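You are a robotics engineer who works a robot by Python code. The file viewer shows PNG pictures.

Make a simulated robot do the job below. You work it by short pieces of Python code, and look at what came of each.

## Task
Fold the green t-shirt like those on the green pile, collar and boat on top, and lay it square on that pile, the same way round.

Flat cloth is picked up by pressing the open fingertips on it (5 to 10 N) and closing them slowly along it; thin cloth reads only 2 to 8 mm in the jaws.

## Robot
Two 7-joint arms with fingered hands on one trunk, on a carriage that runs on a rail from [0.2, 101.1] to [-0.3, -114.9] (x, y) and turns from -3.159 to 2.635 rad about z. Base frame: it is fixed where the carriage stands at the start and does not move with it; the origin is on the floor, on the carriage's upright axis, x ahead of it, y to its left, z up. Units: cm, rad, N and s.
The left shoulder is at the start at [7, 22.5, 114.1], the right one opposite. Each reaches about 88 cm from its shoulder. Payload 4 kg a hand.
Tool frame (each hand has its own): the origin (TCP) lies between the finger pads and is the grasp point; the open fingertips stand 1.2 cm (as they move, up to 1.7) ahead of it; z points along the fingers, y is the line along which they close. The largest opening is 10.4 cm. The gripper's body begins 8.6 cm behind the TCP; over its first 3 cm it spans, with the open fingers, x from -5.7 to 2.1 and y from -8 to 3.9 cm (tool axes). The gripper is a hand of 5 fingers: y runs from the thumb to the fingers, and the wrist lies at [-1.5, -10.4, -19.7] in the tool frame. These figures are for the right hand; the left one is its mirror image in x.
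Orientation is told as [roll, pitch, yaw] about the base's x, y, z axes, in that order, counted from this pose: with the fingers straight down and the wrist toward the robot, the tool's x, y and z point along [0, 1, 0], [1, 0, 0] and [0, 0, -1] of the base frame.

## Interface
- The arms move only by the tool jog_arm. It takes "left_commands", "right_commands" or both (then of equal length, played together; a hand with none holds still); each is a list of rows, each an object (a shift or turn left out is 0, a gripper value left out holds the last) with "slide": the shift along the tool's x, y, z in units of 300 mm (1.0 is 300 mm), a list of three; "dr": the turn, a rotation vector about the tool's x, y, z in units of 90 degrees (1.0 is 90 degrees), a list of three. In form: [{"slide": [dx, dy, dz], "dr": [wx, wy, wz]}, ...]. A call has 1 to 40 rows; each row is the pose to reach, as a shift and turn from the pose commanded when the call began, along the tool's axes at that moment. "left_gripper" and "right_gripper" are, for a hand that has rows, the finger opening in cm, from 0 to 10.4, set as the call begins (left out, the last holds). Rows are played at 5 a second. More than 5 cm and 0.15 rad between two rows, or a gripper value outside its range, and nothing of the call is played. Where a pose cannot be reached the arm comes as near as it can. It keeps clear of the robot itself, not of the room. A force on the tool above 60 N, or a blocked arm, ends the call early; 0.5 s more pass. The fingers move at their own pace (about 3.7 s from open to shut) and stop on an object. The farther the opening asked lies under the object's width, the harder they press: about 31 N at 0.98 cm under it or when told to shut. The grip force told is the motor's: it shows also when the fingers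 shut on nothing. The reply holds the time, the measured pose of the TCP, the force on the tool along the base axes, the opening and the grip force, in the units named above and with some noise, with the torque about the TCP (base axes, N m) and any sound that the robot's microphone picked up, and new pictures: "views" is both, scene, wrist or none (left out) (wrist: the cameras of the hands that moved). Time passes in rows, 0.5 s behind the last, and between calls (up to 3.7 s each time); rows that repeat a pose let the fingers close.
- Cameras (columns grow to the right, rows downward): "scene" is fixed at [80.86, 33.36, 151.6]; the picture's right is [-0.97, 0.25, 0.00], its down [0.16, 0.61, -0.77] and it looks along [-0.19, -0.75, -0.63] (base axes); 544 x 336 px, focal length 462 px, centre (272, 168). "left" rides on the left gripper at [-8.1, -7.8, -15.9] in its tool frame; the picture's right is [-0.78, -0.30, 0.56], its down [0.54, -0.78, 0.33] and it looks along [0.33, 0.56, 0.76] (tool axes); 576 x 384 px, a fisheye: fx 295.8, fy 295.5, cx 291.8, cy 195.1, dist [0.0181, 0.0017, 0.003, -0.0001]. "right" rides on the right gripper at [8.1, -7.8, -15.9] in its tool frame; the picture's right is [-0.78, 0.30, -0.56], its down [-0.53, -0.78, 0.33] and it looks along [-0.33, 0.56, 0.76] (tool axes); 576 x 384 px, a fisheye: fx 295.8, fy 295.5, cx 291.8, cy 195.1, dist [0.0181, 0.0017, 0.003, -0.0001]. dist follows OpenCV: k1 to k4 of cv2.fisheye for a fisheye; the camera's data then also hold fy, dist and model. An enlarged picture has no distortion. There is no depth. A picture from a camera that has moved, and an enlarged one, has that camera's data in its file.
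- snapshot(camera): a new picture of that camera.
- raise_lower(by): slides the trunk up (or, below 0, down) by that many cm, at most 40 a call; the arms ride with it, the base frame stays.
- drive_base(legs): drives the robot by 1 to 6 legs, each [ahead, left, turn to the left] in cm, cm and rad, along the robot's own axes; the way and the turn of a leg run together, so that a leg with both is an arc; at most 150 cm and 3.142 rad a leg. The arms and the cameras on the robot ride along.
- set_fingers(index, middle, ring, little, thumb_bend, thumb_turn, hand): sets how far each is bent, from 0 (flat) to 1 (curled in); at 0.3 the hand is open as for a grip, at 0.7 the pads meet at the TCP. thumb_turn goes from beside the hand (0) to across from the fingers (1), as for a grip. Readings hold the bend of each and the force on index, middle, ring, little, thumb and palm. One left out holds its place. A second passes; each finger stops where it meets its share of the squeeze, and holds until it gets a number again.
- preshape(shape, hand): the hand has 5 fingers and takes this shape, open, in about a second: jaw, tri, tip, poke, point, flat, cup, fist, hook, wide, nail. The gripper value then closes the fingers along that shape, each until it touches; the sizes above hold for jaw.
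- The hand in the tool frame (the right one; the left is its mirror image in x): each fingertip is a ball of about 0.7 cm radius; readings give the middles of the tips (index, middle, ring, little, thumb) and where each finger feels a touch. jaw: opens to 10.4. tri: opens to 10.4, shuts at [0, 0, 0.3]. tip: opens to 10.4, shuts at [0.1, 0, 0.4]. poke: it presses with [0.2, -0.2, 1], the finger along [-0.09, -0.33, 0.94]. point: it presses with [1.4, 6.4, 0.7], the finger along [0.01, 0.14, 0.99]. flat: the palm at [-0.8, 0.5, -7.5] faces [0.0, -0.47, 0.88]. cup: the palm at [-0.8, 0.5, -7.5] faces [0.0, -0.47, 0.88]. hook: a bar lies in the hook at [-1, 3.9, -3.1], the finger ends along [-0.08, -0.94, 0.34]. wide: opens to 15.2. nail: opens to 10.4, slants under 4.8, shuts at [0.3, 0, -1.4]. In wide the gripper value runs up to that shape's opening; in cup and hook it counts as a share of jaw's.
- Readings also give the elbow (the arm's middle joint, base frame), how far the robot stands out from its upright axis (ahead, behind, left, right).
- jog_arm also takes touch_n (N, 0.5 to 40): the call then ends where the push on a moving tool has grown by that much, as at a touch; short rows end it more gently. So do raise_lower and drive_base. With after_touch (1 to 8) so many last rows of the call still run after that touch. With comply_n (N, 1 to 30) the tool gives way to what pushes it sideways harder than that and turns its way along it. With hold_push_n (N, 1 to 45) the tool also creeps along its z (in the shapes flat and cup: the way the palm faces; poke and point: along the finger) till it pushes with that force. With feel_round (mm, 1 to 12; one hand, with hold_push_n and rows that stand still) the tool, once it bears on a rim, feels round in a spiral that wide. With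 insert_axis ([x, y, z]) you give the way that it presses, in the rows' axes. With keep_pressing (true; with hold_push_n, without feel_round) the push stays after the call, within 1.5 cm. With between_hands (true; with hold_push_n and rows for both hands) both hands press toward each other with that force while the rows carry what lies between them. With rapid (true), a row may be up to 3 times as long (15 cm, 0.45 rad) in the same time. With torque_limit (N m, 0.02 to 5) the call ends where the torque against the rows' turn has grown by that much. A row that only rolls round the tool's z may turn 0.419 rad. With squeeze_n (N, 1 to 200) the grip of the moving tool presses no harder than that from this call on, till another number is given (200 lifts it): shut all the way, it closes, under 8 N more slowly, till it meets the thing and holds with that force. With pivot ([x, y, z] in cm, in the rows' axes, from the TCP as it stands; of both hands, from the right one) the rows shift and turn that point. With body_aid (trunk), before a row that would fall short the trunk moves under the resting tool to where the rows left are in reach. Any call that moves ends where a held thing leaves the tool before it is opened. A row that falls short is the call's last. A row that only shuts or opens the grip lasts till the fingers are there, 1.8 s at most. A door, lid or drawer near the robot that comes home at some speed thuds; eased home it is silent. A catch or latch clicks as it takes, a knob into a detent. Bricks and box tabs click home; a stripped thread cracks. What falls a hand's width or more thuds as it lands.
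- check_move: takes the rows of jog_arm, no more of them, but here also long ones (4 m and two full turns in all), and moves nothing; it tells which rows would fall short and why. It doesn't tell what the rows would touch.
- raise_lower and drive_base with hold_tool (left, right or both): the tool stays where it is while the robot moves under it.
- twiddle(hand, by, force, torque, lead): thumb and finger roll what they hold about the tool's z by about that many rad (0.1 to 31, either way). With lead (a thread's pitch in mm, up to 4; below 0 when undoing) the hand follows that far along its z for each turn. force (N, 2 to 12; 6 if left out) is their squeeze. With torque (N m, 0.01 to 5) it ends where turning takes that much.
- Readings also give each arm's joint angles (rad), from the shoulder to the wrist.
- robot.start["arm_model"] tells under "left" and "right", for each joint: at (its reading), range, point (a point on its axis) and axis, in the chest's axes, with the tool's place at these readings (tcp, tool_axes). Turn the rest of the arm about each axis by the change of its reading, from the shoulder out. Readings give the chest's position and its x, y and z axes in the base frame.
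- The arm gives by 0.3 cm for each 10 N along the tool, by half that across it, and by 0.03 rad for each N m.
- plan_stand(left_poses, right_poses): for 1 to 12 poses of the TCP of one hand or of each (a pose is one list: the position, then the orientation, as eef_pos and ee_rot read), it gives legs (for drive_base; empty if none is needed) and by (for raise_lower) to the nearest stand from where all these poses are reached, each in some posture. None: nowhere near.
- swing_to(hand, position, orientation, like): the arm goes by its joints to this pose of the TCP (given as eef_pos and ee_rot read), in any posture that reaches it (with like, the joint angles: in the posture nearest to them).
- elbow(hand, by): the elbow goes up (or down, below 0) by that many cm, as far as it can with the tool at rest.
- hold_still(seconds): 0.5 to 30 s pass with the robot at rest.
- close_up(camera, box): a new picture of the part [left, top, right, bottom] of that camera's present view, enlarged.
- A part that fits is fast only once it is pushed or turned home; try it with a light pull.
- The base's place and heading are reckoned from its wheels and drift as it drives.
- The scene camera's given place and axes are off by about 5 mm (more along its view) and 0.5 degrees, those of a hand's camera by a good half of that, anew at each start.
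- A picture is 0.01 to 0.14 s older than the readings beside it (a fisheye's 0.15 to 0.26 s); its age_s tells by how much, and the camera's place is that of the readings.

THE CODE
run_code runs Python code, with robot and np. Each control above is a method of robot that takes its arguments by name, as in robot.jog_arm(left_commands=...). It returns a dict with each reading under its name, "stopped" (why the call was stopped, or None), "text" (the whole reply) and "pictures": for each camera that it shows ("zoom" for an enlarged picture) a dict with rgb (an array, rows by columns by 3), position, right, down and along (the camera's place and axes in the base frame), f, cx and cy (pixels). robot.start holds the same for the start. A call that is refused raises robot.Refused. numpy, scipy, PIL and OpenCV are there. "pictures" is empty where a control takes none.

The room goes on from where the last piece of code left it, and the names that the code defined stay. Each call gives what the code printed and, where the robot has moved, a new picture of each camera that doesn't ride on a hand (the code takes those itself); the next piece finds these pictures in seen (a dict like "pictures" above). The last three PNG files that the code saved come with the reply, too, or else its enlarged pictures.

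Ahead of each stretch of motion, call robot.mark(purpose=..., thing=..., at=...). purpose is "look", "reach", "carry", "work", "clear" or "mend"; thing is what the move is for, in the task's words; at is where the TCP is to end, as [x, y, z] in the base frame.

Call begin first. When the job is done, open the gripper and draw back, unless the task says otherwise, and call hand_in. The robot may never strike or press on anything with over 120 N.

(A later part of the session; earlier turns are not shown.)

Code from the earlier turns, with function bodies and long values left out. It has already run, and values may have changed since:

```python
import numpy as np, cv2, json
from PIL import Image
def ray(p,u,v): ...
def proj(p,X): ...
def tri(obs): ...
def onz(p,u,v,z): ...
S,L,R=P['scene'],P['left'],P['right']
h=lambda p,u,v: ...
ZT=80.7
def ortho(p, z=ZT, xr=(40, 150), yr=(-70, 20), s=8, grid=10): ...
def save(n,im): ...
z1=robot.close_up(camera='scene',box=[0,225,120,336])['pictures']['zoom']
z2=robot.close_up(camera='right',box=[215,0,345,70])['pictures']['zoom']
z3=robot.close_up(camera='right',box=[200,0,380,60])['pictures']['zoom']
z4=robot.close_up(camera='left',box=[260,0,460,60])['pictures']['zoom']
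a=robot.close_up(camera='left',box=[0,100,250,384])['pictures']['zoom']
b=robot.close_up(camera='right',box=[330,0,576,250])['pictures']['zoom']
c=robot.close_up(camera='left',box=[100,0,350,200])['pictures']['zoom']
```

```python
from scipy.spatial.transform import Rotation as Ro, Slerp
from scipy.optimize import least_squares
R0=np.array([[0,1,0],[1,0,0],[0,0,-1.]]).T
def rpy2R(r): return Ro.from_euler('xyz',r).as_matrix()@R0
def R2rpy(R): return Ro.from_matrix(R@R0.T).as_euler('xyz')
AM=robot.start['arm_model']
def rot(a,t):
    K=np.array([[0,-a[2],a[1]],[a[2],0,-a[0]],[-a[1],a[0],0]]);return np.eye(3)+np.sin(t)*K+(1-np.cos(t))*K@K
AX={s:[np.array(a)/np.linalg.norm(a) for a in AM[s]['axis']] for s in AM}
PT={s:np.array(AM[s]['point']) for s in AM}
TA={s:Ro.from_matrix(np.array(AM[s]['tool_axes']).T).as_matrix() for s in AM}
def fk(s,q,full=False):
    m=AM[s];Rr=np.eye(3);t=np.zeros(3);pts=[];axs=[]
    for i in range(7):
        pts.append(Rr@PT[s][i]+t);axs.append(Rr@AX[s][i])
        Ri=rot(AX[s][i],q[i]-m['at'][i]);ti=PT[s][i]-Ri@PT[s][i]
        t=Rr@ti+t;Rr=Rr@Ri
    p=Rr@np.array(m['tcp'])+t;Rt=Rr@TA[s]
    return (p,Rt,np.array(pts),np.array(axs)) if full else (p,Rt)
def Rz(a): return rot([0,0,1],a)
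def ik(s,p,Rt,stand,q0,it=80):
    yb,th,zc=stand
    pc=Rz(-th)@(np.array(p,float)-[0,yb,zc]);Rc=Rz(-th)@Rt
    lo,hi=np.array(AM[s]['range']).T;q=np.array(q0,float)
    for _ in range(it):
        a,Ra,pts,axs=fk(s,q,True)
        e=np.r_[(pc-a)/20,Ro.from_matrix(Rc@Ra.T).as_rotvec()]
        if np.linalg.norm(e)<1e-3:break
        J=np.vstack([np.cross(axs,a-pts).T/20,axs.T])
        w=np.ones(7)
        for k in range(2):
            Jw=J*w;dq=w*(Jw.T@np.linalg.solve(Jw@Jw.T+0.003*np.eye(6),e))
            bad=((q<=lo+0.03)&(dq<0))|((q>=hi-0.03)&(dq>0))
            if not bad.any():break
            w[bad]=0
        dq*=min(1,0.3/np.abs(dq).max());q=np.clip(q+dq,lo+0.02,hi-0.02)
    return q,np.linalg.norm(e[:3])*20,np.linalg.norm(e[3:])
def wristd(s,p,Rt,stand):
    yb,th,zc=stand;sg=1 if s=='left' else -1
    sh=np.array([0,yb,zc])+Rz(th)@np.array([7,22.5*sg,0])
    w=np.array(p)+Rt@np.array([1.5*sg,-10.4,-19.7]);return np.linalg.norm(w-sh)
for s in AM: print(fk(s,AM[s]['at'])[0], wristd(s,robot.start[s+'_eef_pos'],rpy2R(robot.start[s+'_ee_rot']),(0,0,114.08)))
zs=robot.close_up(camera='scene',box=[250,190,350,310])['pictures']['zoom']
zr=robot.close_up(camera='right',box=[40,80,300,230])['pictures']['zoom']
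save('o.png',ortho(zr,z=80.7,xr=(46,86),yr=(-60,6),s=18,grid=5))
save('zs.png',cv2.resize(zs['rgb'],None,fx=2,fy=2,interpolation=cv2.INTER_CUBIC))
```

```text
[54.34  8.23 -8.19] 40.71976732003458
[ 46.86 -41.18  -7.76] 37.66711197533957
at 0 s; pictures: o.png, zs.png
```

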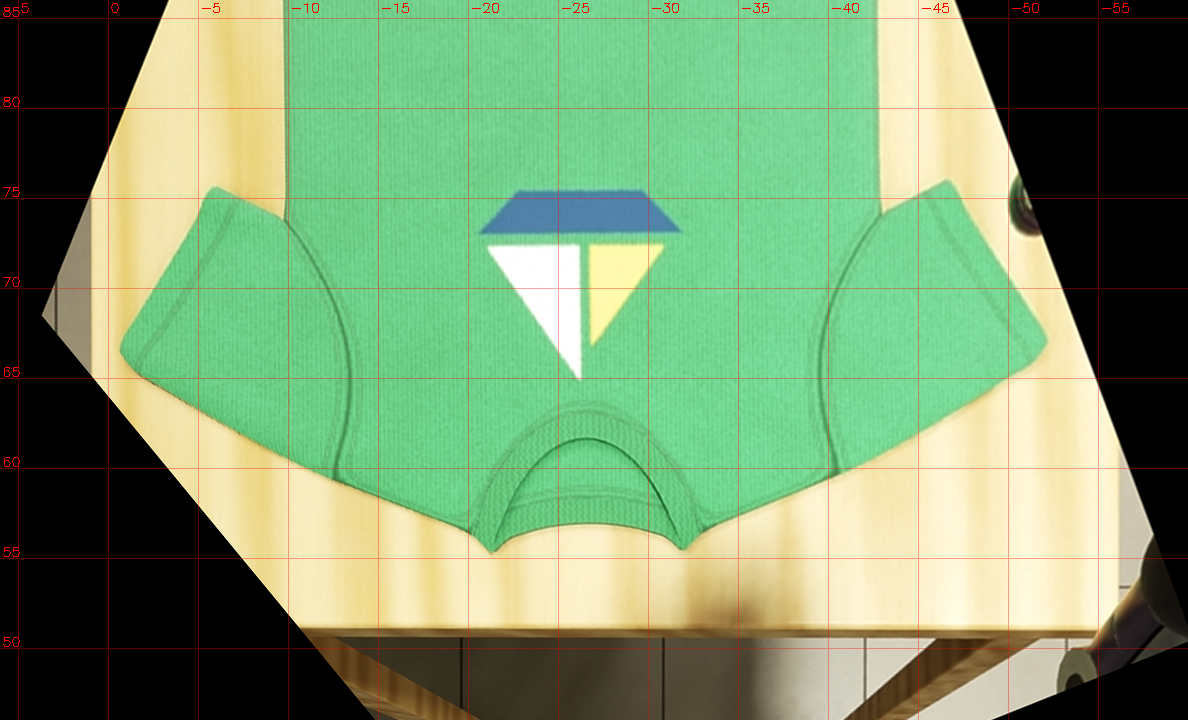

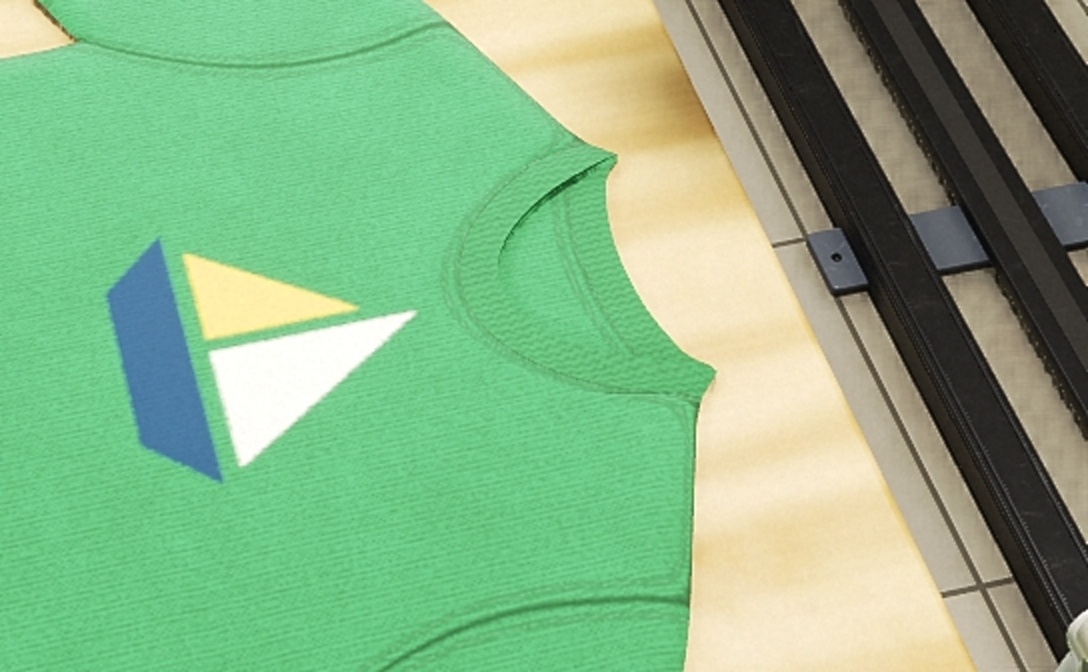

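```python
D=np.pi/180
def segd(a,b,c,d):
    t=np.linspace(0,1,12)[:,None];A=a+(b-a)*t;B=c+(d-c)*t
    return np.linalg.norm(A[:,None]-B[None],axis=-1).min()
def caps(s,q,stand):
    yb,th,zc=stand;p,Rt,pts,_=fk(s,q,True);W=lambda v:Rz(th)@v+[0,yb,zc];m=-1 if s=='left' else 1
    T=lambda x,y,z:W(p+Rt@np.array([m*x,y,z]))
    return dict(up=(W(pts[1]),W(pts[3]),5.5),fore=(W(pts[3]),W(pts[5]),4.8),hand=(W(pts[5]),T(-1.5,0.5,-8),4),fing=(T(-1.5,3,-6),T(-1.5,2,0),3),cam=(T(8.1,-7.8,-15.9),T(8.1,-8.5,-17),2.6),stalk=(T(8.1,-8.5,-17),T(0,-8,-16),1))
def clear(ql,qr,stand):
    A=caps('left',ql,stand);B=caps('right',qr,stand)
    return min((round(segd(a[0],a[1],b[0],b[1])-a[2]-b[2],1),ka,kb) for ka,a in A.items() for kb,b in B.items())
def ev(seq,ql=None,qr=None):
    ql=AM['left']['at'] if ql is None else ql; qr=AM['right']['at'] if qr is None else qr
    for name,st,Lp,Rp in seq:
        RL=rpy2R(np.array(Lp[3:])*D);RR=rpy2R(np.array(Rp[3:])*D);st=(st[0],st[1]*D,st[2])
        ql,e1,a1=ik('left',Lp[:3],RL,st,ql);qr,e2,a2=ik('right',Rp[:3],RR,st,qr)
        print(name,'wd %.1f %.1f'%(wristd('left',Lp[:3],RL,st),wristd('right',Rp[:3],RR,st)),'err %.1f %.1f'%(e1+a1*10,e2+a2*10),clear(ql,qr,st),np.round(ql,1),np.round(qr,1))
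cl=74
A_=(-8,-25,114);B_=(2,-25,114);C_=(-22,-25,114)
ev([('grasp',A_,[60,-15,81.7,0,0,-20],[60,-38,81.7,0,0,80]),
('mid',A_,[68,-14,105,0,-15,-25],[64,-36.5,105,0,-10,60]),
('mid2',A_,[78,-10,124,5,-30,-40],[61,-26,124,0,-25,30]),
('hang',A_,[cl+11.5,-14,126,15,-35,-55],[cl-11.5,-14,126,0,-30,0]),
('hangB',B_,[cl+11.5,-4,124,15,-35,-55],[cl-11.5,-4,124,0,-30,0]),
('half',B_,[cl+11.5,-28,102,20,-30,-55],[cl-11.5,-28,102,-10,-25,-10]),
('halfC',C_,[cl+11.5,-28,102,20,-30,-55],[cl-11.5,-28,102,-10,-25,-10]),
('end',C_,[cl+11.5,-49.5,83,20,-30,-55],[cl-11.5,-49.5,83,-20,-10,-15])])
```

```text
grasp wd 41.9 66.3 err 0.0 0.1 (np.float64(14.6), 'hand', 'fing') [ 1.5  0.8 -1.9  1.9  0.7 -1.1  1.5] [ 1.3 -0.1 -0.8  0.1  1.4 -1.5 -1.7]
mid wd 42.7 64.7 err 0.0 1.0 (np.float64(16.5), 'fing', 'fing') [ 1.9  0.9 -1.7  1.9  1.  -1.1  1.1] [ 1.7 -0.1 -0.7  0.1  1.5 -1.5 -1.3]
mid2 wd 52.9 55.0 err 0.0 7.8 (np.float64(14.3), 'hand', 'fing') [ 2.   0.9 -1.6  1.4  1.4 -0.8  0.3] [ 2.  -0.3 -0.8  0.1  1.5 -1.4 -0.6]
hang wd 60.3 54.9 err 0.0 13.7 (np.float64(6.8), 'cam', 'fing') [ 1.9  0.7 -1.5  1.   1.7 -0.7 -0.3] [ 2.1 -0.4 -1.7  0.1  2.3 -1.2 -0.1]
hangB wd 59.6 54.0 err 0.0 14.4 (np.float64(7.0), 'cam', 'fing') [ 1.9  0.7 -1.5  1.   1.7 -0.7 -0.2] [ 2.1 -0.4 -1.7  0.1  2.3 -1.2 -0.1]
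half wd 65.1 48.6 err 0.0 13.5 (np.float64(-3.4), 'fore', 'cam') [ 1.6  0.1 -1.7  0.5  1.3 -0.3  0.2] [ 1.7 -0.4 -1.6  0.1  1.3 -1.2  0.3]
halfC wd 55.8 53.5 err 0.0 21.5 (np.float64(10.1), 'hand', 'fing') [ 1.8  0.8 -2.   1.3  1.1 -0.2  0.5] [ 1.7 -0.4 -1.4  0.1  1.8 -1.1 -0.1]
end wd 66.7 55.9 err 0.6 9.8 (np.float64(-3.4), 'fore', 'cam') [ 1.3 -0.1 -2.5  0.1  0.8  0.1  1.2] [ 1.4 -0.4 -1.7  0.1  1.2 -1.   0.4]
at 0 s; pictures: none, as the robot has not moved
```

```python
def ik(s,p,Rt,stand,q0,it=60):
    yb,th,zc=stand
    pc=Rz(-th)@(np.array(p,float)-[0,yb,zc]);Rc=Rz(-th)@Rt
    lo,hi=np.array(AM[s]['range']).T.copy();lo[3]=0.15;q=np.array(q0,float);q[3]=max(q[3],0.5)
    for _ in range(it):
        a,Ra,pts,axs=fk(s,q,True)
        e=np.r_[(pc-a)/20,Ro.from_matrix(Rc@Ra.T).as_rotvec()]
        if np.linalg.norm(e)<1e-3:break
        J=np.vstack([np.cross(axs,a-pts).T/20,axs.T])
        w=np.ones(7)
        for k in range(2):
            Jw=J*w;dq=w*(Jw.T@np.linalg.solve(Jw@Jw.T+0.003*np.eye(6),e))
            bad=((q<=lo+0.03)&(dq<0))|((q>=hi-0.03)&(dq>0))
            if not bad.any():break
            w[bad]=0
        dq*=min(1,0.3/np.abs(dq).max());q=np.clip(q+dq,lo+0.02,hi-0.02)
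    return q,np.linalg.norm(e[:3])*20,np.linalg.norm(e[3:])
for th,yb,zc in((-35,6,114),(-42,8,114),(-42,12,110)):
  print('--',th,yb,zc)
  cl=73.5
  A_=(yb,th,zc);C_=(yb-23,th,zc)
  ev([('grasp',A_,[60,-15,81.7,0,0,-20],[60,-38,81.7,0,0,5]),
  ('mid',A_,[68,-12,105,0,-15,-25],[64,-34.5,105,10,-15,-10]),
  ('mid2',A_,[78,-5,124,5,-30,-40],[61,-21,124,20,-25,-25]),
  ('hang',A_,[cl+11.5,-3,125,10,-25,-55],[cl-11.5,-3,125,35,-25,-45]),
  ('half',A_,[cl+11.5,-27,102,20,-25,-55],[cl-11.5,-27,102,30,-25,-50]),
  ('halfC',C_,[cl+11.5,-27,102,20,-25,-55],[cl-11.5,-27,102,30,-25,-50]),
  ('end',C_,[cl+11.5,-49.5,83.5,20,-25,-55],[cl-11.5,-49.5,83.5,25,-25,-50])])
```

```text
-- -35 6 114
grasp wd 46.0 63.0 err 0.0 0.0 (np.float64(5.6), 'cam', 'cam') [ 1.5  0.7 -1.9  1.7  0.8 -1.2  1.6] [ 1.1  0.1 -0.8  0.7  0.9 -1.  -0.3]
mid wd 44.5 59.5 err 0.0 0.0 (np.float64(7.8), 'cam', 'cam') [ 1.9  0.9 -1.7  1.8  0.9 -1.2  1.2] [ 1.3  0.1 -0.7  1.   0.8 -1.1  0.3]
mid2 wd 51.6 54.2 err 0.0 0.0 (np.float64(10.5), 'cam', 'cam') [ 2.1  1.  -1.6  1.5  1.2 -0.9  0.5] [ 1.5 -0.1 -0.7  1.3  0.6 -1.4  0.9]
hang wd 60.6 55.5 err 0.0 0.0 (np.float64(7.4), 'cam', 'fing') [ 2.   0.8 -1.6  0.9  1.7 -0.9 -0.3] [ 1.6 -0.4 -1.   1.3  0.3 -1.5  1.5]
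half wd 63.3 50.4 err 0.0 0.0 (np.float64(4.2), 'cam', 'fing') [ 1.7  0.3 -1.8  0.7  1.1 -0.5  0.4] [ 1.2  0.2 -1.1  1.5  0.2 -1.2  1.5]
halfC wd 53.6 53.2 err 0.0 0.0 (np.float64(4.3), 'cam', 'fing') [ 1.8  1.  -1.9  1.4  1.  -0.4  0.4] [ 1.2 -0.3 -1.3  1.4 -0.  -1.5  1.7]
end wd 65.5 54.7 err 0.0 0.0 (np.float64(4.0), 'cam', 'fing') [ 1.4  0.2 -1.9  0.4  0.9 -0.2  0.7] [ 1.   0.1 -1.4  1.3 -0.1 -1.1  1.8]
-- -42 8 114
grasp wd 44.6 66.7 err 0.0 0.4 (np.float64(5.3), 'cam', 'cam') [ 1.5  0.8 -1.9  1.8  0.8 -1.2  1.6] [ 1.3 -0.2 -0.8  0.2  1.1 -0.9 -0.6]
mid wd 42.9 63.1 err 0.0 0.0 (np.float64(7.8), 'cam', 'cam') [ 1.9  1.  -1.8  1.9  0.9 -1.3  1.3] [ 1.4 -0.1 -0.8  0.7  0.9 -1.   0.1]
mid2 wd 50.1 56.9 err 0.0 0.0 (np.float64(10.5), 'cam', 'cam') [ 2.1  1.1 -1.6  1.5  1.2 -1.   0.5] [ 1.6 -0.2 -0.8  1.2  0.6 -1.3  0.8]
hang wd 59.1 57.1 err 0.0 0.0 (np.float64(7.4), 'cam', 'fing') [ 2.1  1.  -1.6  1.1  1.6 -1.  -0.2] [ 1.8 -0.4 -1.2  1.2  0.6 -1.4  1.7]
half wd 61.8 53.5 err 0.0 0.0 (np.float64(4.2), 'cam', 'fing') [ 1.7  0.5 -1.8  0.9  1.  -0.5  0.5] [ 1.4  0.1 -1.4  1.4  0.3 -1.1  1.7]
halfC wd 52.0 54.9 err 0.0 0.0 (np.float64(4.3), 'cam', 'fing') [ 1.8  1.2 -1.9  1.5  1.  -0.5  0.5] [ 1.4 -0.4 -1.5  1.3  0.2 -1.4  1.9]
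end wd 64.0 57.4 err 0.0 0.0 (np.float64(4.0), 'cam', 'fing') [ 1.4  0.4 -1.8  0.6  0.5 -0.3  1. ] [ 1.2 -0.  -1.7  1.2  0.1 -1.   2. ]
-- -42 12 110
grasp wd 46.5 67.7 err 0.0 1.2 (np.float64(4.7), 'cam', 'cam') [ 1.6  0.7 -1.8  1.7  0.9 -1.3  1.6] [ 1.4 -0.2 -0.8  0.2  1.1 -0.9 -0.6]
mid wd 46.1 65.2 err 0.0 0.0 (np.float64(7.7), 'cam', 'cam') [ 1.9  0.9 -1.7  1.7  1.  -1.3  1.2] [ 1.6 -0.1 -0.7  0.5  1.  -1.  -0.1]
mid2 wd 53.1 59.3 err 0.0 0.0 (np.float64(10.5), 'cam', 'cam') [ 2.1  1.  -1.6  1.4  1.2 -1.   0.5] [ 1.7 -0.1 -0.7  1.   0.7 -1.3  0.7]
hang wd 61.6 57.9 err 0.0 0.0 (np.float64(7.4), 'cam', 'fing') [ 2.1  0.8 -1.5  0.9  1.6 -1.  -0.2] [ 1.8 -0.4 -1.   1.1  0.5 -1.4  1.5]
half wd 64.4 54.3 err 0.0 0.0 (np.float64(4.2), 'cam', 'fing') [ 1.7  0.3 -1.8  0.6  1.2 -0.6  0.3] [ 1.3  0.1 -1.1  1.3  0.3 -1.1  1.4]
halfC wd 53.3 54.0 err 0.0 0.0 (np.float64(4.3), 'cam', 'fing') [ 1.9  1.1 -1.9  1.4  1.  -0.6  0.4] [ 1.3 -0.3 -1.3  1.4  0.1 -1.4  1.7]
end wd 65.3 56.8 err 0.0 0.0 (np.float64(4.0), 'cam', 'fing') [ 1.4  0.3 -1.9  0.4  0.9 -0.3  0.6] [ 1.1  0.  -1.4  1.2  0.  -0.9  1.7]
at 0 s; pictures: none, as the robot has not moved
```

```python
from scipy.interpolate import CubicSpline, PchipInterpolator
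from scipy.spatial.transform import RotationSpline
print('cabinet foot',onz(S,472,193,0),onz(S,420,130,0))
ST={'r':robot.start}
CMD={}
def sync(r,hands=('left','right')):
    for s in hands: CMD[s]=(np.array(r[s+'_eef_pos'],float),rpy2R(r[s+'_ee_rot']))
sync(robot.start)
def show(r,hands=('left','right')):
    ST['r']=r
    print('t',r.get('clock'),'stopped',r.get('stopped'),'base',r.get('robot x, y, heading'),'chest',r.get('chest position'))
    for s in hands:
        print(' ',s,r[s+'_eef_pos'],np.round(np.array(r[s+'_ee_rot'])/D,1),'F',r[s+'_contact_force'],'w',r[s+'_grip_width'],'g',r[s+'_grasp_force'],'ff',r[s+'_finger forces'],'el',r[s+'_elbow'])
def path(s,wps,n,ease=True,ts=None):
    p0,Ra=CMD[s]
    ps=np.array([p0]+[w[:3] for w in wps],float)
    Rs=[Ra]+[rpy2R(np.array(w[3:6])*D) if len(w)>3 else None for w in wps]
    for i in range(1,len(Rs)):
        if Rs[i] is None: Rs[i]=Rs[i-1]
    Rs=Ro.from_matrix(np.array(Rs))
    if ts is None:
        d=np.maximum(np.linalg.norm(np.diff(ps,axis=0),axis=1),(Rs[:-1].inv()*Rs[1:]).magnitude()*30)+1e-3
        ts=np.r_[0,np.cumsum(d)]/d.sum()
    else: ts=np.r_[0,ts]/ts[-1]
    u=np.arange(1,n+1)/n
    if ease:
        v=np.minimum(1,np.minimum((np.arange(n)+.7)/2.7,(n-np.arange(n)-.3)/2.7));u=np.cumsum(v)/v.sum()
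    u=np.clip(u,0,1)
    Pp=PchipInterpolator(ts,ps)(u) if len(ts)>2 else ps[0]+u[:,None]*(ps[1]-ps[0])
    Rr=Slerp(ts,Rs)(u).as_matrix()
    return list(zip(Pp,Rr))
def rows(s,poses):
    p0,Ra=CMD[s]
    return [dict(slide=(Ra.T@(p-p0)/30).tolist(),dr=(Ro.from_matrix(Ra.T@Rr).as_rotvec()/(np.pi/2)).tolist()) for p,Rr in poses]
def mk(left,right,n,ease=True,ts=None,tail=0):
    out={}
    for s,w in(('left',left),('right',right)):
        if w is not None:
            pp=path(s,w,n,ease,ts);out[s]=pp+[pp[-1]]*tail
    return out
def chk(left=None,right=None,n=20,**k):
    pp=mk(left,right,n,**k)
    for s in pp:
        P_=[CMD[s]]+pp[s]
        print(s,'max step %.2f cm %.3f rad'%(max(np.linalg.norm(a[0]-b[0]) for a,b in zip(P_,P_[1:])),max(Ro.from_matrix(a[1].T@b[1]).magnitude() for a,b in zip(P_,P_[1:]))))
    r=robot.check_move(**{s+'_commands':rows(s,pp[s]) for s in pp});print(r['text']);return r
def play(pp,lg=None,rg=None,**k):
    a={s+'_commands':rows(s,pp[s]) for s in pp}
    if lg is not None:a['left_gripper']=lg
    if rg is not None:a['right_gripper']=rg
    r=robot.jog_arm(**a,**k)
    for s in pp:
        if r['stopped'] or 'hold_push_n' in k or np.linalg.norm(np.array(r[s+'_eef_pos'])-pp[s][-1][0])>0.8: sync(r,[s])
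        else: CMD[s]=pp[s][-1]
    show(r,list(pp));return r
def go(left=None,right=None,n=20,lg=None,rg=None,ease=True,ts=None,tail=0,**k):
    return play(mk(left,right,n,ease,ts,tail),lg,rg,**k)
def base_to(y,thdeg,**k):
    x0,y0,t0=ST['r']['robot x, y, heading'];dy=y-y0;dx=dy*0.5/216;dt=thdeg*D-t0;legs=[]
    if abs(dy)>0.3: v=Rz(-t0)@[dx,dy,0];legs.append([float(v[0]),float(v[1]),0.])
    if abs(dt)>0.01: legs.append([0.,0.,float(dt)])
    r=robot.drive_base(legs=legs,**k);sync(r);show(r);return r
robot.mark(purpose='reach',thing='shoulders of the green t-shirt',at=[61,-26.5,86])
r=base_to(0.06,-36,hold_tool='both')
print(r['text'])
chk(left=[[59,-8,98,0,0,-15],[61.0,-15.3,86,0,0,-20]],right=[[57,-39,98,0,0,6],[61.1,-38.3,86,0,0,8]],n=14)
```

```text
cabinet foot [ -53.95 -103.26    0.  ] [ -55.52 -158.15    0.  ]
t 5.6 stopped None base [-0.02, 0.26, -0.631] chest [-0.02, -0.02, 114.02]
  left [54.35, 7.92, 105.89] [-0.1 -0.2 -0.4] F [-0.5, 0.1, -0.2] w 10.36 g 0.1 ff [0.1, 0.0, 0.0, 0.0, 0.0, 0.0] el [41.1, 39.8, 115.4]
  right [46.61, -41.46, 106.33] [ 0.   0.1 -0.4] F [0.2, 0.0, -0.2] w 10.36 g 0.1 ff [0.0, 0.1, 0.1, 0.0, 0.0, 0.0] el [12.2, -48.7, 105.6]
clock: 5.6
left_eef_pos: [54.35, 7.92, 105.89]
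left_ee_rot: [-0.002, -0.004, -0.007]
left_contact_force: [-0.5, 0.1, -0.2]
left_wrist_torque: [-0.01, -0.09, 0.01]
left_grip_width: 10.36
left_grasp_force: 0.1
left_shape: jaw
left_bend: [0.3, 0.3, 0.3, 0.3, 0.3, 0.97]
left_finger forces: [0.1, 0.0, 0.0, 0.0, 0.0, 0.0]
left_fingertips: [[-0.61, 5.76, 0.34], [1.09, 5.87, 0.41], [2.9, 5.96, 0.02], [4.37, 5.68, -1.9], [0.05, -5.85, 0.21]]
left_joint angles: [2.023, 1.541, -1.552, 2.396, 1.269, -1.789, 1.358]
left_elbow: [41.1, 39.8, 115.4]
right_eef_pos: [46.61, -41.46, 106.33]
right_ee_rot: [0.0, 0.002, -0.007]
right_contact_force: [0.2, 0.0, -0.2]
right_wrist_torque: [0.0, 0.01, -0.01]
right_grip_width: 10.36
right_grasp_force: 0.1
right_shape: jaw
right_bend: [0.3, 0.3, 0.3, 0.3, 0.3, 0.97]
right_finger forces: [0.0, 0.1, 0.1, 0.0, 0.0, 0.0]
right_fingertips: [[0.63, 5.77, 0.3], [-1.15, 5.88, 0.48], [-2.84, 5.93, 0.04], [-4.34, 5.77, -1.9], [-0.03, -5.92, 0.12]]
right_joint angles: [1.264, 0.323, -0.707, 1.552, 0.974, -1.667, 0.239]
right_elbow: [12.2, -48.7, 105.6]
trunk travel left (down, up): [-63.5, 30.5]
robot x, y, heading: [-0.02, 0.26, -0.631]
stands out: [91.0, 83.0, 107.0, 118.0]
chest position: [-0.02, -0.02, 114.02]
chest axes: [[0.8067, -0.5909, 0.0], [0.5909, 0.8067, 0.0002], [-0.0002, -0.0002, 1.0]]
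left max step 2.99 cm 0.038 rad
right max step 2.42 cm 0.018 rad
every row is in reach
left fingertips at the last pose, as now bent (base frame): [[66.2, -17.8, 85.7], [66.9, -16.2, 85.6], [67.6, -14.7, 86.0], [67.8, -13.2, 87.9], [55.5, -13.2, 85.8]]
right fingertips at the last pose, as now bent (base frame): [[66.8, -36.9, 85.7], [67.1, -38.5, 85.6], [67.4, -40.2, 86.0], [67.4, -41.7, 87.9], [55.3, -39.1, 85.8]]
at 6 s; pictures: scene
```

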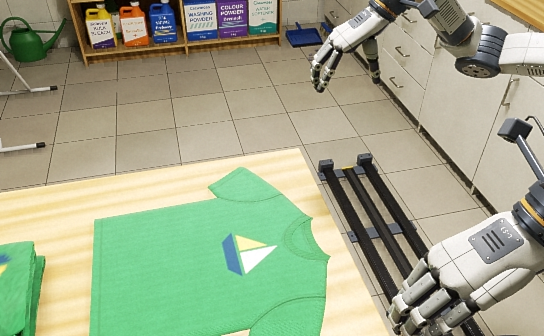

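```python
robot.mark(purpose='reach',thing='shoulders of the green t-shirt',at=[61,-26.5,82])
r=go(left=[[59,-9,97,0,0,-15],[61.0,-15.2,84.5,0,0,-20]],right=[[57,-39,97,0,0,6],[61.1,-38.3,84.5,0,0,8]],n=14,lg=4.5,rg=4.5,tail=1,views='wrist')
print(r['left_fingertips'],r['right_fingertips'],r['left_bend'])
def tips(r,s): return np.array(r[s+'_eef_pos'])+np.array(r[s+'_fingertips'])@rpy2R(r[s+'_ee_rot']).T
def snap(c): return robot.snapshot(camera=c)['pictures'][c]
def up(p,k=2): return cv2.resize(np.asarray(p['rgb']).astype('uint8'),None,fx=k,fy=k,interpolation=cv2.INTER_CUBIC)
def dots(im,pts,xr,yr,s,col=(255,0,255)):
    for q in pts: cv2.circle(im,(int((yr[1]-q[1])*s),int((xr[1]-q[0])*s)),int(0.7*s),col,1)
    return im
Lp,Rp=snap('left'),snap('right')
T=np.vstack([tips(r,'left'),tips(r,'right')]);print(T.round(1))
xr,yr=(48,76),(-48,-5)
save('o.png',np.hstack([dots(ortho(p,80.7,xr,yr,16,5),T,xr,yr,16) for p in (Lp,Rp)]))
save('w.png',np.hstack([up(Lp,1.4),up(Rp,1.4)]))
```

```text
t 9.1 stopped None base [-0.02, 0.26, -0.631] chest [0.0, 0.0, 113.89]
  left [60.98, -15.11, 84.4] [  0.2   0.3 -20. ] F [-0.2, -0.1, 0.2] w 4.44 g 0.0 ff [0.0, 0.0, 0.1, 0.1, 0.0, 0.0] el [52.3, 20.7, 112.6]
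  right [61.1, -38.22, 84.5] [ 0.1 -0.3  7.8] F [0.5, -0.1, 0.1] w 4.48 g 0.2 ff [0.1, 0.0, 0.0, 0.1, 0.0, 0.1] el [19.1, -38.9, 100.8]
[[-0.62, 2.98, 0.39], [1.08, 2.92, 0.39], [2.72, 2.97, -0.03], [4.2, 3.26, -1.23], [-0.03, -3.04, 0.25]] [[0.63, 2.84, 0.38], [-1.2, 2.87, 0.38], [-2.73, 2.99, 0.02], [-4.18, 3.31, -1.27], [0.01, -3.05, 0.29]] [0.53, 0.53, 0.52, 0.52, 0.53, 1.0]
[[ 63.6 -16.7  84. ]
 [ 64.1 -15.1  84. ]
 [ 64.7 -13.6  84.4]
 [ 65.5 -12.3  85.6]
 [ 58.1 -14.1  84.2]
 [ 63.8 -37.2  84.1]
 [ 64.1 -39.   84.1]
 [ 64.4 -40.5  84.5]
 [ 64.9 -41.9  85.8]
 [ 58.1 -38.6  84.2]]
at 9 s; pictures: scene, o.png, w.png
```

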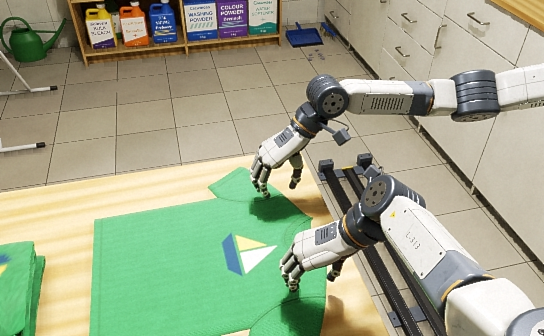

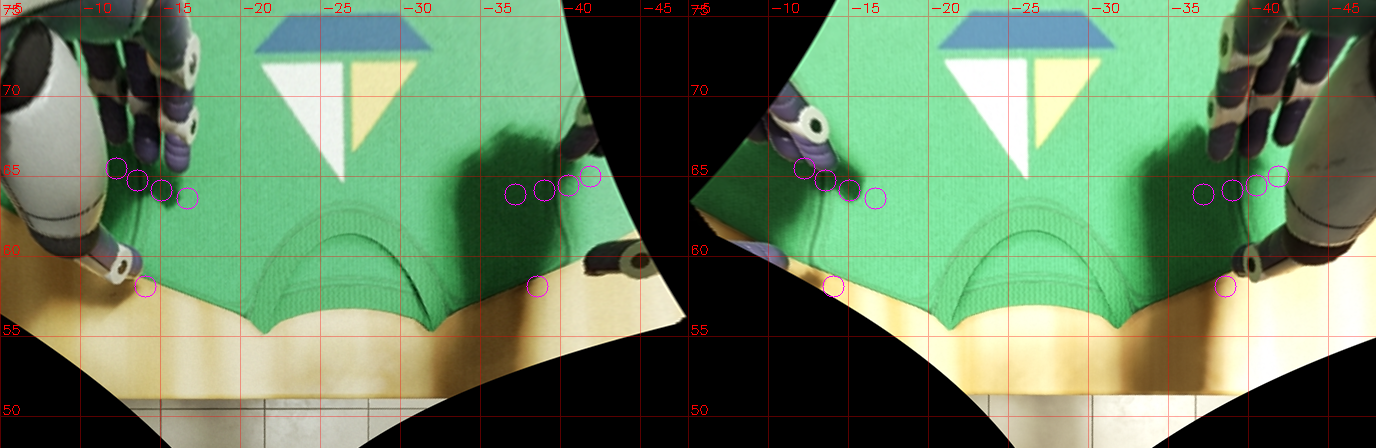

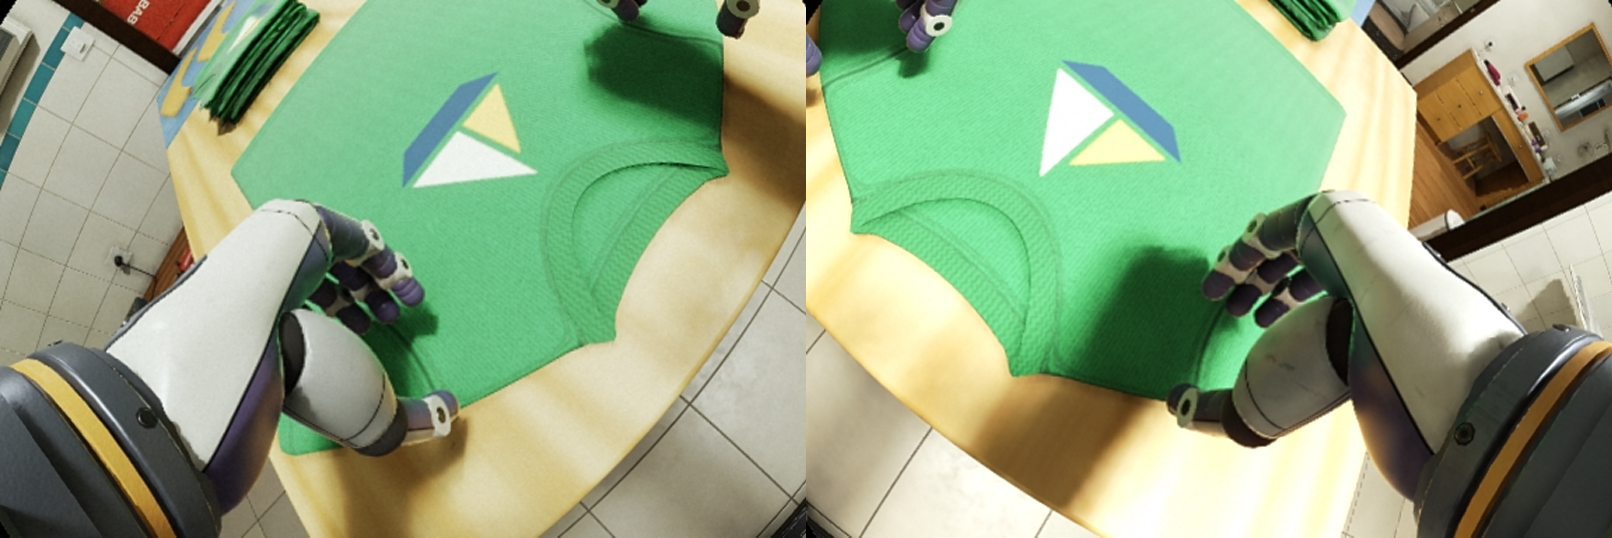

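```python
robot.mark(purpose='reach',thing='shoulders of the green t-shirt',at=[61.2,-26.7,81.8])
r=go(left=[[61.15,-15.3,82.5,0,-3,-20]],right=[[61.3,-38.2,82.5,0,-3,8]],n=4,ease=False,tail=6,hold_push_n=7)
print(r['text'][:0]);print(tips(r,'left').round(2),tips(r,'right').round(2))
```

```text
t 11.6 stopped None base [-0.02, 0.26, -0.631] chest [-0.19, 0.08, 113.9]
  left [61.12, -15.29, 81.42] [  0.   -2.7 -20.1] F [0.5, 0.6, 8.3] w 4.51 g 0.1 ff [0.0, 0.0, 0.0, 0.1, 8.5, 0.0] el [52.3, 20.3, 110.71]
  right [61.34, -38.15, 81.4] [ 0.1 -2.9  7.9] F [0.4, -0.7, 7.5] w 4.44 g 0.1 ff [0.1, 0.1, 0.1, 0.0, 7.4, 0.0] el [18.5, -38.3, 99.1]

[[ 63.72 -16.9   81.17]
 [ 64.29 -15.19  81.18]
 [ 64.84 -13.76  81.59]
 [ 65.57 -12.45  82.8 ]
 [ 58.27 -14.28  81.03]] [[ 64.26 -37.15  81.16]
 [ 64.36 -38.94  81.16]
 [ 64.67 -40.44  81.53]
 [ 65.13 -41.85  82.83]
 [ 58.34 -38.56  80.95]]
at 12 s; pictures: scene
```

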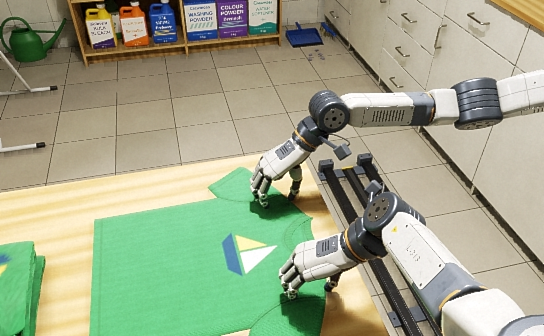

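```python
ZT=80.3
r=go(left=[[61.15,-15.3,81.4,0,0.3,-20]],right=[[61.3,-38.2,81.4,0,0.3,8]],n=2,ease=False,tail=3,hold_push_n=8)
print(tips(r,'left').round(2),tips(r,'right').round(2))
def zoom(c,box): return robot.close_up(camera=c,box=box)['pictures']['zoom']
a=zoom('left',[220,160,400,340]);b=zoom('right',[184,160,364,340])
save('w.png',np.hstack([a['rgb'],b['rgb']]))
```

```text
t 13.0 stopped None base [-0.02, 0.26, -0.631] chest [-0.21, 0.09, 113.89]
  left [61.21, -15.36, 81.34] [ -0.1  -0.8 -19.7] F [-0.7, 0.3, 7.2] w 4.44 g 0.0 ff [0.0, 0.0, 0.0, 0.1, 0.1, 0.0] el [52.3, 20.1, 110.8]
  right [61.42, -38.13, 81.33] [-0.1 -0.8  8. ] F [-0.1, 0.2, 7.2] w 4.38 g 0.1 ff [0.0, 0.0, 0.1, 0.0, 0.0, 0.0] el [19.3, -37.8, 100.0]
[[ 63.71 -16.87  81.02]
 [ 64.29 -15.29  80.97]
 [ 64.92 -13.8   81.41]
 [ 65.68 -12.5   82.61]
 [ 58.3  -14.25  80.94]] [[ 64.24 -37.09  80.98]
 [ 64.43 -38.92  80.99]
 [ 64.76 -40.42  81.36]
 [ 65.26 -41.81  82.65]
 [ 58.4  -38.55  81.  ]]
at 13 s; pictures: scene, w.png
```

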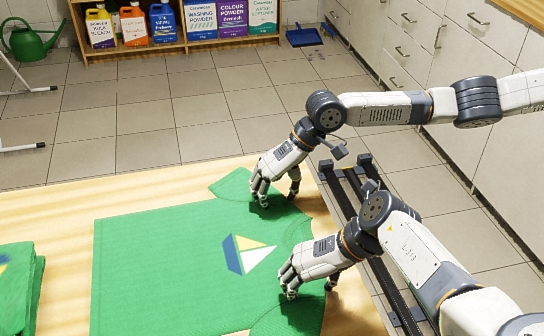

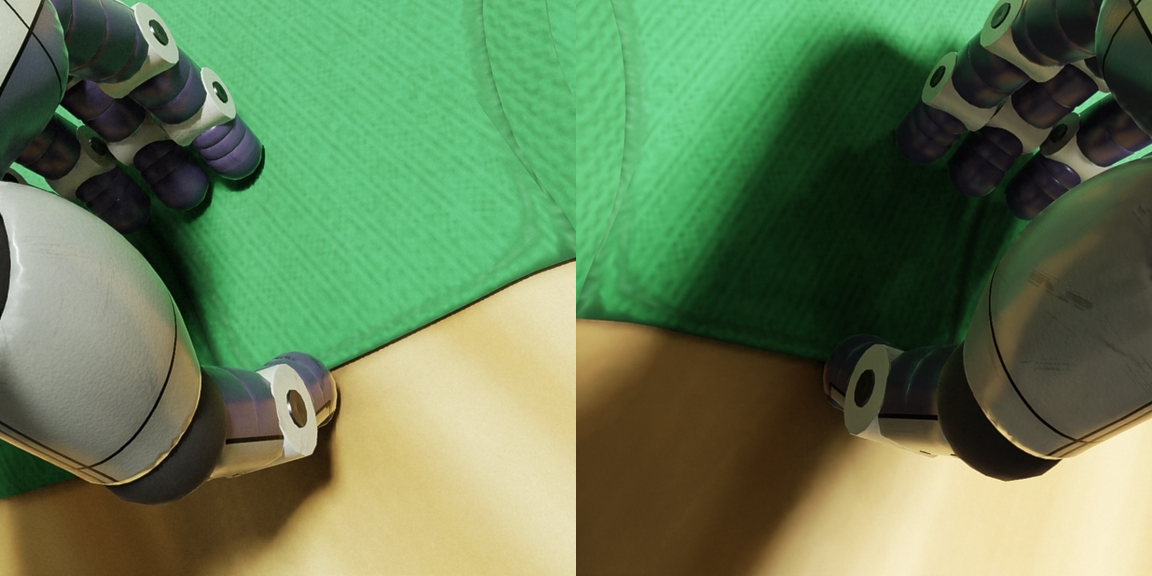

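```python
def stay(hands,n): return {s:[CMD[s]]*n for s in hands}
r=play(stay(['left','right'],11),lg=0,rg=0,hold_push_n=7)
print(tips(r,'left').round(2),tips(r,'right').round(2))
a=zoom('left',[220,160,400,340]);b=zoom('right',[184,160,364,340])
save('w.png',np.hstack([a['rgb'],b['rgb']]))
```

```text
t 17.5 stopped None base [-0.02, 0.26, -0.631] chest [-0.17, 0.11, 113.89]
  left [61.16, -15.4, 81.37] [ -0.2  -0.5 -19.7] F [0.4, -1.2, 6.6] w 0.0 g 31.2 ff [0.0, 0.1, 0.0, 0.0, 0.0, 0.0] el [52.3, 20.1, 110.8]
  right [61.38, -37.99, 81.41] [-0.2 -0.4  8.1] F [0.3, 2.9, 7.1] w 0.0 g 30.8 ff [0.0, 0.1, 0.0, 0.1, 0.0, 0.0] el [19.4, -37.8, 100.1]
[[ 61.3  -16.18  80.9 ]
 [ 61.91 -14.54  80.91]
 [ 62.13 -12.73  81.26]
 [ 62.76 -11.35  82.55]
 [ 60.43 -15.09  80.96]] [[ 61.56 -37.27  80.98]
 [ 62.03 -39.11  80.96]
 [ 61.77 -40.62  81.42]
 [ 62.18 -42.21  82.67]
 [ 60.73 -38.24  80.99]]
at 18 s; pictures: scene, w.png
```

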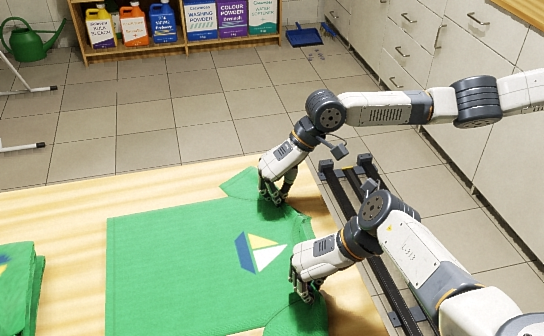

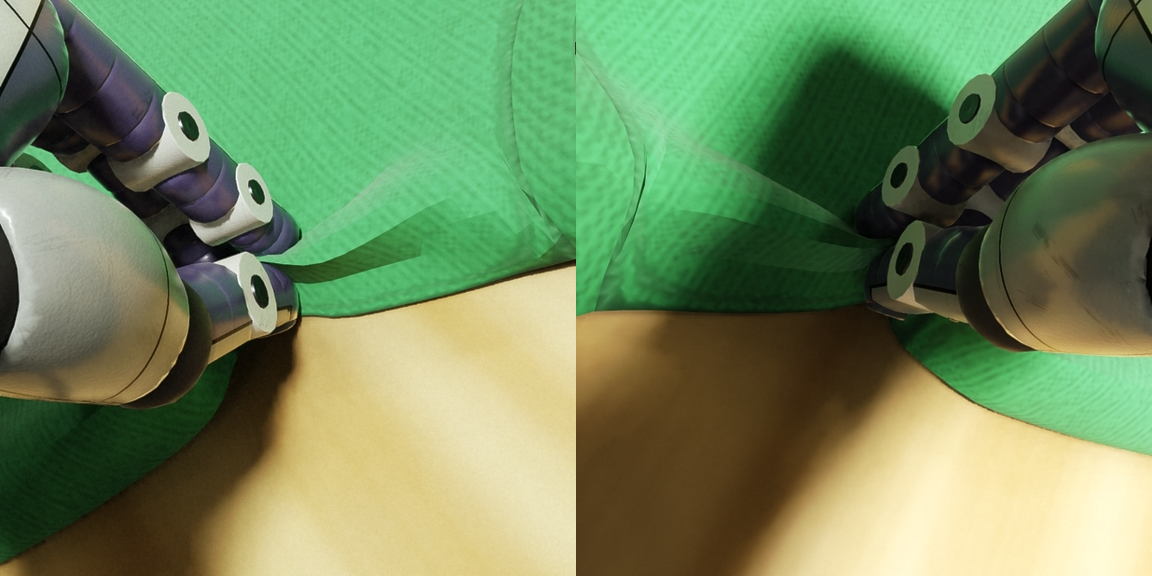

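```python
robot.mark(purpose='work',thing='turn the green t-shirt face down',at=[73,-3,125])
r=go(left=[[61.5,-15.2,85,0,-3,-20],[64,-14.5,95,0,-10,-22]],right=[[61.7,-38,85,0,-3,7],[63,-37.5,95,3,-10,0]],n=10)
Lp,Rp=snap('left'),snap('right')
save('w.png',np.hstack([up(Lp,1.4),up(Rp,1.4)]))
a=zoom('scene',[170,130,380,336]);save('zs.png',up(a,2))
```

```text
t 20.1 stopped None base [-0.02, 0.26, -0.631] chest [-0.0, -0.02, 114.01]
  left [64.17, -14.51, 94.5] [  0.3  -9.2 -21.9] F [-0.3, -0.7, -0.4] w 0.0 g 31.2 ff [0.1, 0.0, 0.0, 0.0, 0.1, 0.1] el [51.5, 23.7, 115.6]
  right [63.07, -37.68, 94.47] [ 3.2 -9.3  0.1] F [0.5, 1.2, -0.6] w 0.0 g 30.7 ff [0.0, 0.0, 0.1, 0.1, 0.0, 0.1] el [18.8, -40.9, 103.3]
at 21 s; pictures: scene, w.png, zs.png
```

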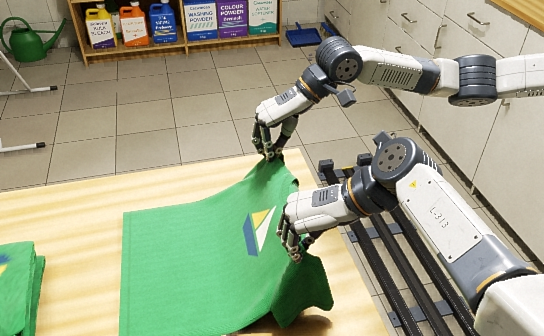

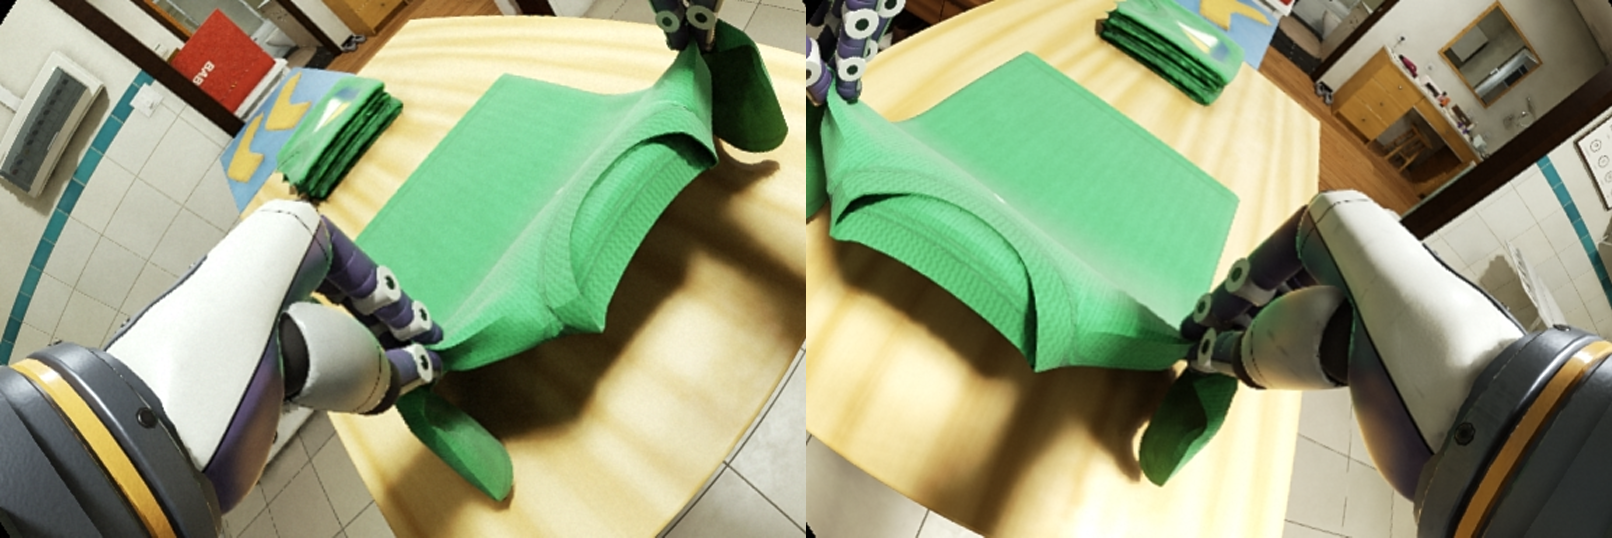

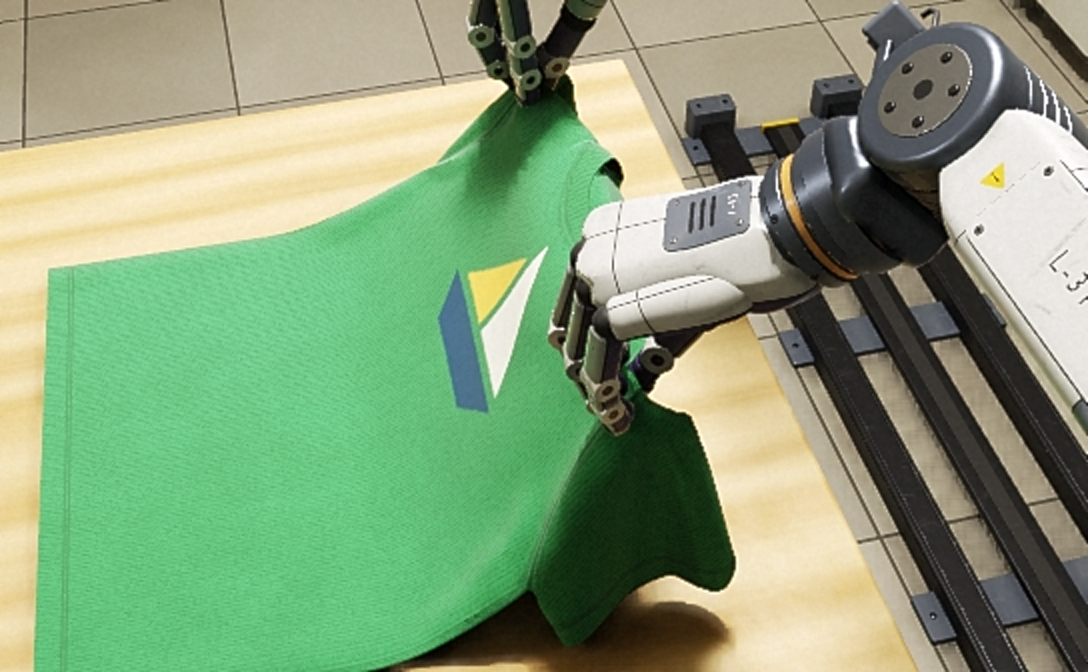

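```python
def play(pp,lg=None,rg=None,**k):
    a={s+'_commands':rows(s,pp[s]) for s in pp}
    if lg is not None:a['left_gripper']=lg
    if rg is not None:a['right_gripper']=rg
    r=robot.jog_arm(**a,**k)
    for s in pp:
        if r['stopped'] or 'hold_push_n' in k or np.linalg.norm(np.array(r[s+'_eef_pos'])-pp[s][-1][0])>0.25: sync(r,[s])
        else: CMD[s]=pp[s][-1]
    show(r,list(pp));return r
sync(ST['r'])
def pair(c,ang,w,ol,orr):
    v=Rz(ang*D)@[0,w/2,0];return list(np.array(c)+v)+list(ol),list(np.array(c)-v)+list(orr)
W=[pair([67,-24,108],-6,23,[0,-18,-25],[8,-15,-5]),
   pair([69,-19,120],-20,23,[3,-25,-30],[12,-22,-12]),
   pair([70.5,-13,126],-42,23,[5,-28,-38],[20,-25,-23]),
   pair([72,-7,127],-66,23,[8,-27,-47],[27,-25,-34]),
   pair([73.5,-2,126],-90,23,[10,-25,-55],[33,-25,-44])]
Lw=[w[0] for w in W];Rw=[w[1] for w in W];ts=[14,28,41,52,63]
c=chk(left=Lw,right=Rw,n=28,ts=ts)
if 'every row is in reach' in c['text']:
    r=go(left=Lw,right=Rw,n=28,ts=ts,tail=2)
    Lp,Rp=snap('left'),snap('right')
    save('w.png',np.hstack([up(Lp,1.4),up(Rp,1.4)]))
```

```text
left max step 2.55 cm 0.032 rad
right max step 2.54 cm 0.040 rad
right hand would fall short: row 26, 27, 28 (row 26: the arm would meet the robot's body; short by 2.2 cm and 0.035 rad; no clear posture reaches the last pose from here; it does with the tool turned by [0.192, 0.017, 0.175] rad about the base axes; with body_aid the robot looks for a place from which the rows are in reach)
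left fingertips at the last pose, as now bent (base frame): [[84.9, -2.9, 125.6], [86.1, -1.8, 126.0], [87.1, -0.4, 126.3], [87.9, 0.8, 127.8], [84.7, -1.5, 125.3]]
right fingertips at the last pose, as now bent (base frame): [[62.8, -1.5, 126.0], [62.2, -3.1, 125.1], [60.9, -4.0, 124.5], [59.6, -5.5, 124.7], [61.8, -1.6, 125.2]]
at 21 s; pictures: scene
```

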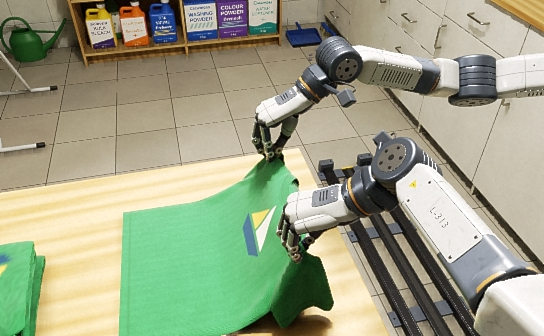

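```python
W=[pair([67,-24,108],-6,23,[0,-18,-25],[8,-15,-4]),
   pair([69,-19,120],-20,23,[3,-25,-30],[12,-20,-9]),
   pair([70.5,-14,126],-42,23,[5,-28,-38],[20,-22,-16]),
   pair([72,-8,127],-66,23,[8,-27,-47],[28,-20,-23]),
   pair([73.5,-4,126],-90,23,[10,-25,-55],[35,-18,-30])]
W2=W+[pair([73.5,-16,112],-90,23,[15,-25,-55],[32,-20,-38]),pair([73.5,-28,102],-90,23,[20,-25,-55],[30,-22,-45])]
c=chk(left=[w[0] for w in W2],right=[w[1] for w in W2],n=40,ts=ts+[80,96])
Lw=[w[0] for w in W];Rw=[w[1] for w in W]
c=chk(left=Lw,right=Rw,n=28,ts=ts)
if 'every row is in reach' in c['text']:
    r=go(left=Lw,right=Rw,n=28,ts=ts,tail=2)
    Lp,Rp=snap('left'),snap('right')
    save('w.png',np.hstack([up(Lp,1.4),up(Rp,1.4)]))
```

```text
left max step 3.49 cm 0.033 rad
right max step 3.55 cm 0.035 rad
every row is in reach
left fingertips at the last pose, as now bent (base frame): [[84.9, -28.9, 101.6], [86.0, -27.8, 102.2], [86.8, -26.3, 102.8], [87.4, -25.2, 104.5], [84.7, -27.5, 101.4]]
right fingertips at the last pose, as now bent (base frame): [[62.8, -27.6, 102.1], [62.1, -29.2, 101.2], [60.7, -30.0, 100.7], [59.4, -31.5, 101.0], [61.7, -27.6, 101.3]]
left max step 2.56 cm 0.032 rad
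right max step 2.54 cm 0.034 rad
every row is in reach
left fingertips at the last pose, as now bent (base frame): [[84.8, -4.9, 125.6], [86.1, -3.8, 126.0], [87.1, -2.4, 126.3], [87.9, -1.2, 127.8], [84.7, -3.5, 125.3]]
right fingertips at the last pose, as now bent (base frame): [[62.7, -3.4, 126.0], [62.4, -4.9, 125.0], [61.4, -6.1, 124.4], [60.5, -7.9, 124.5], [61.6, -3.6, 125.2]]
t 26.8 stopped None base [-0.02, 0.26, -0.631] chest [0.01, -0.01, 114.08]
  left [84.95, -3.96, 125.97] [ 10.2 -25.2 -55.2] F [-2.3, 1.5, -0.6] w 0.0 g 30.6 ff [0.0, 0.0, 0.0, 0.0, 0.0, 0.0] el [50.1, 24.6, 122.7]
  right [62.1, -3.93, 125.82] [ 35.  -18.3 -30.2] F [3.2, 0.1, -0.9] w 0.0 g 31.3 ff [0.0, 0.0, 0.1, 0.1, 0.0, 0.0] el [20.9, -29.7, 131.2]
at 27 s; pictures: scene, w.png
```

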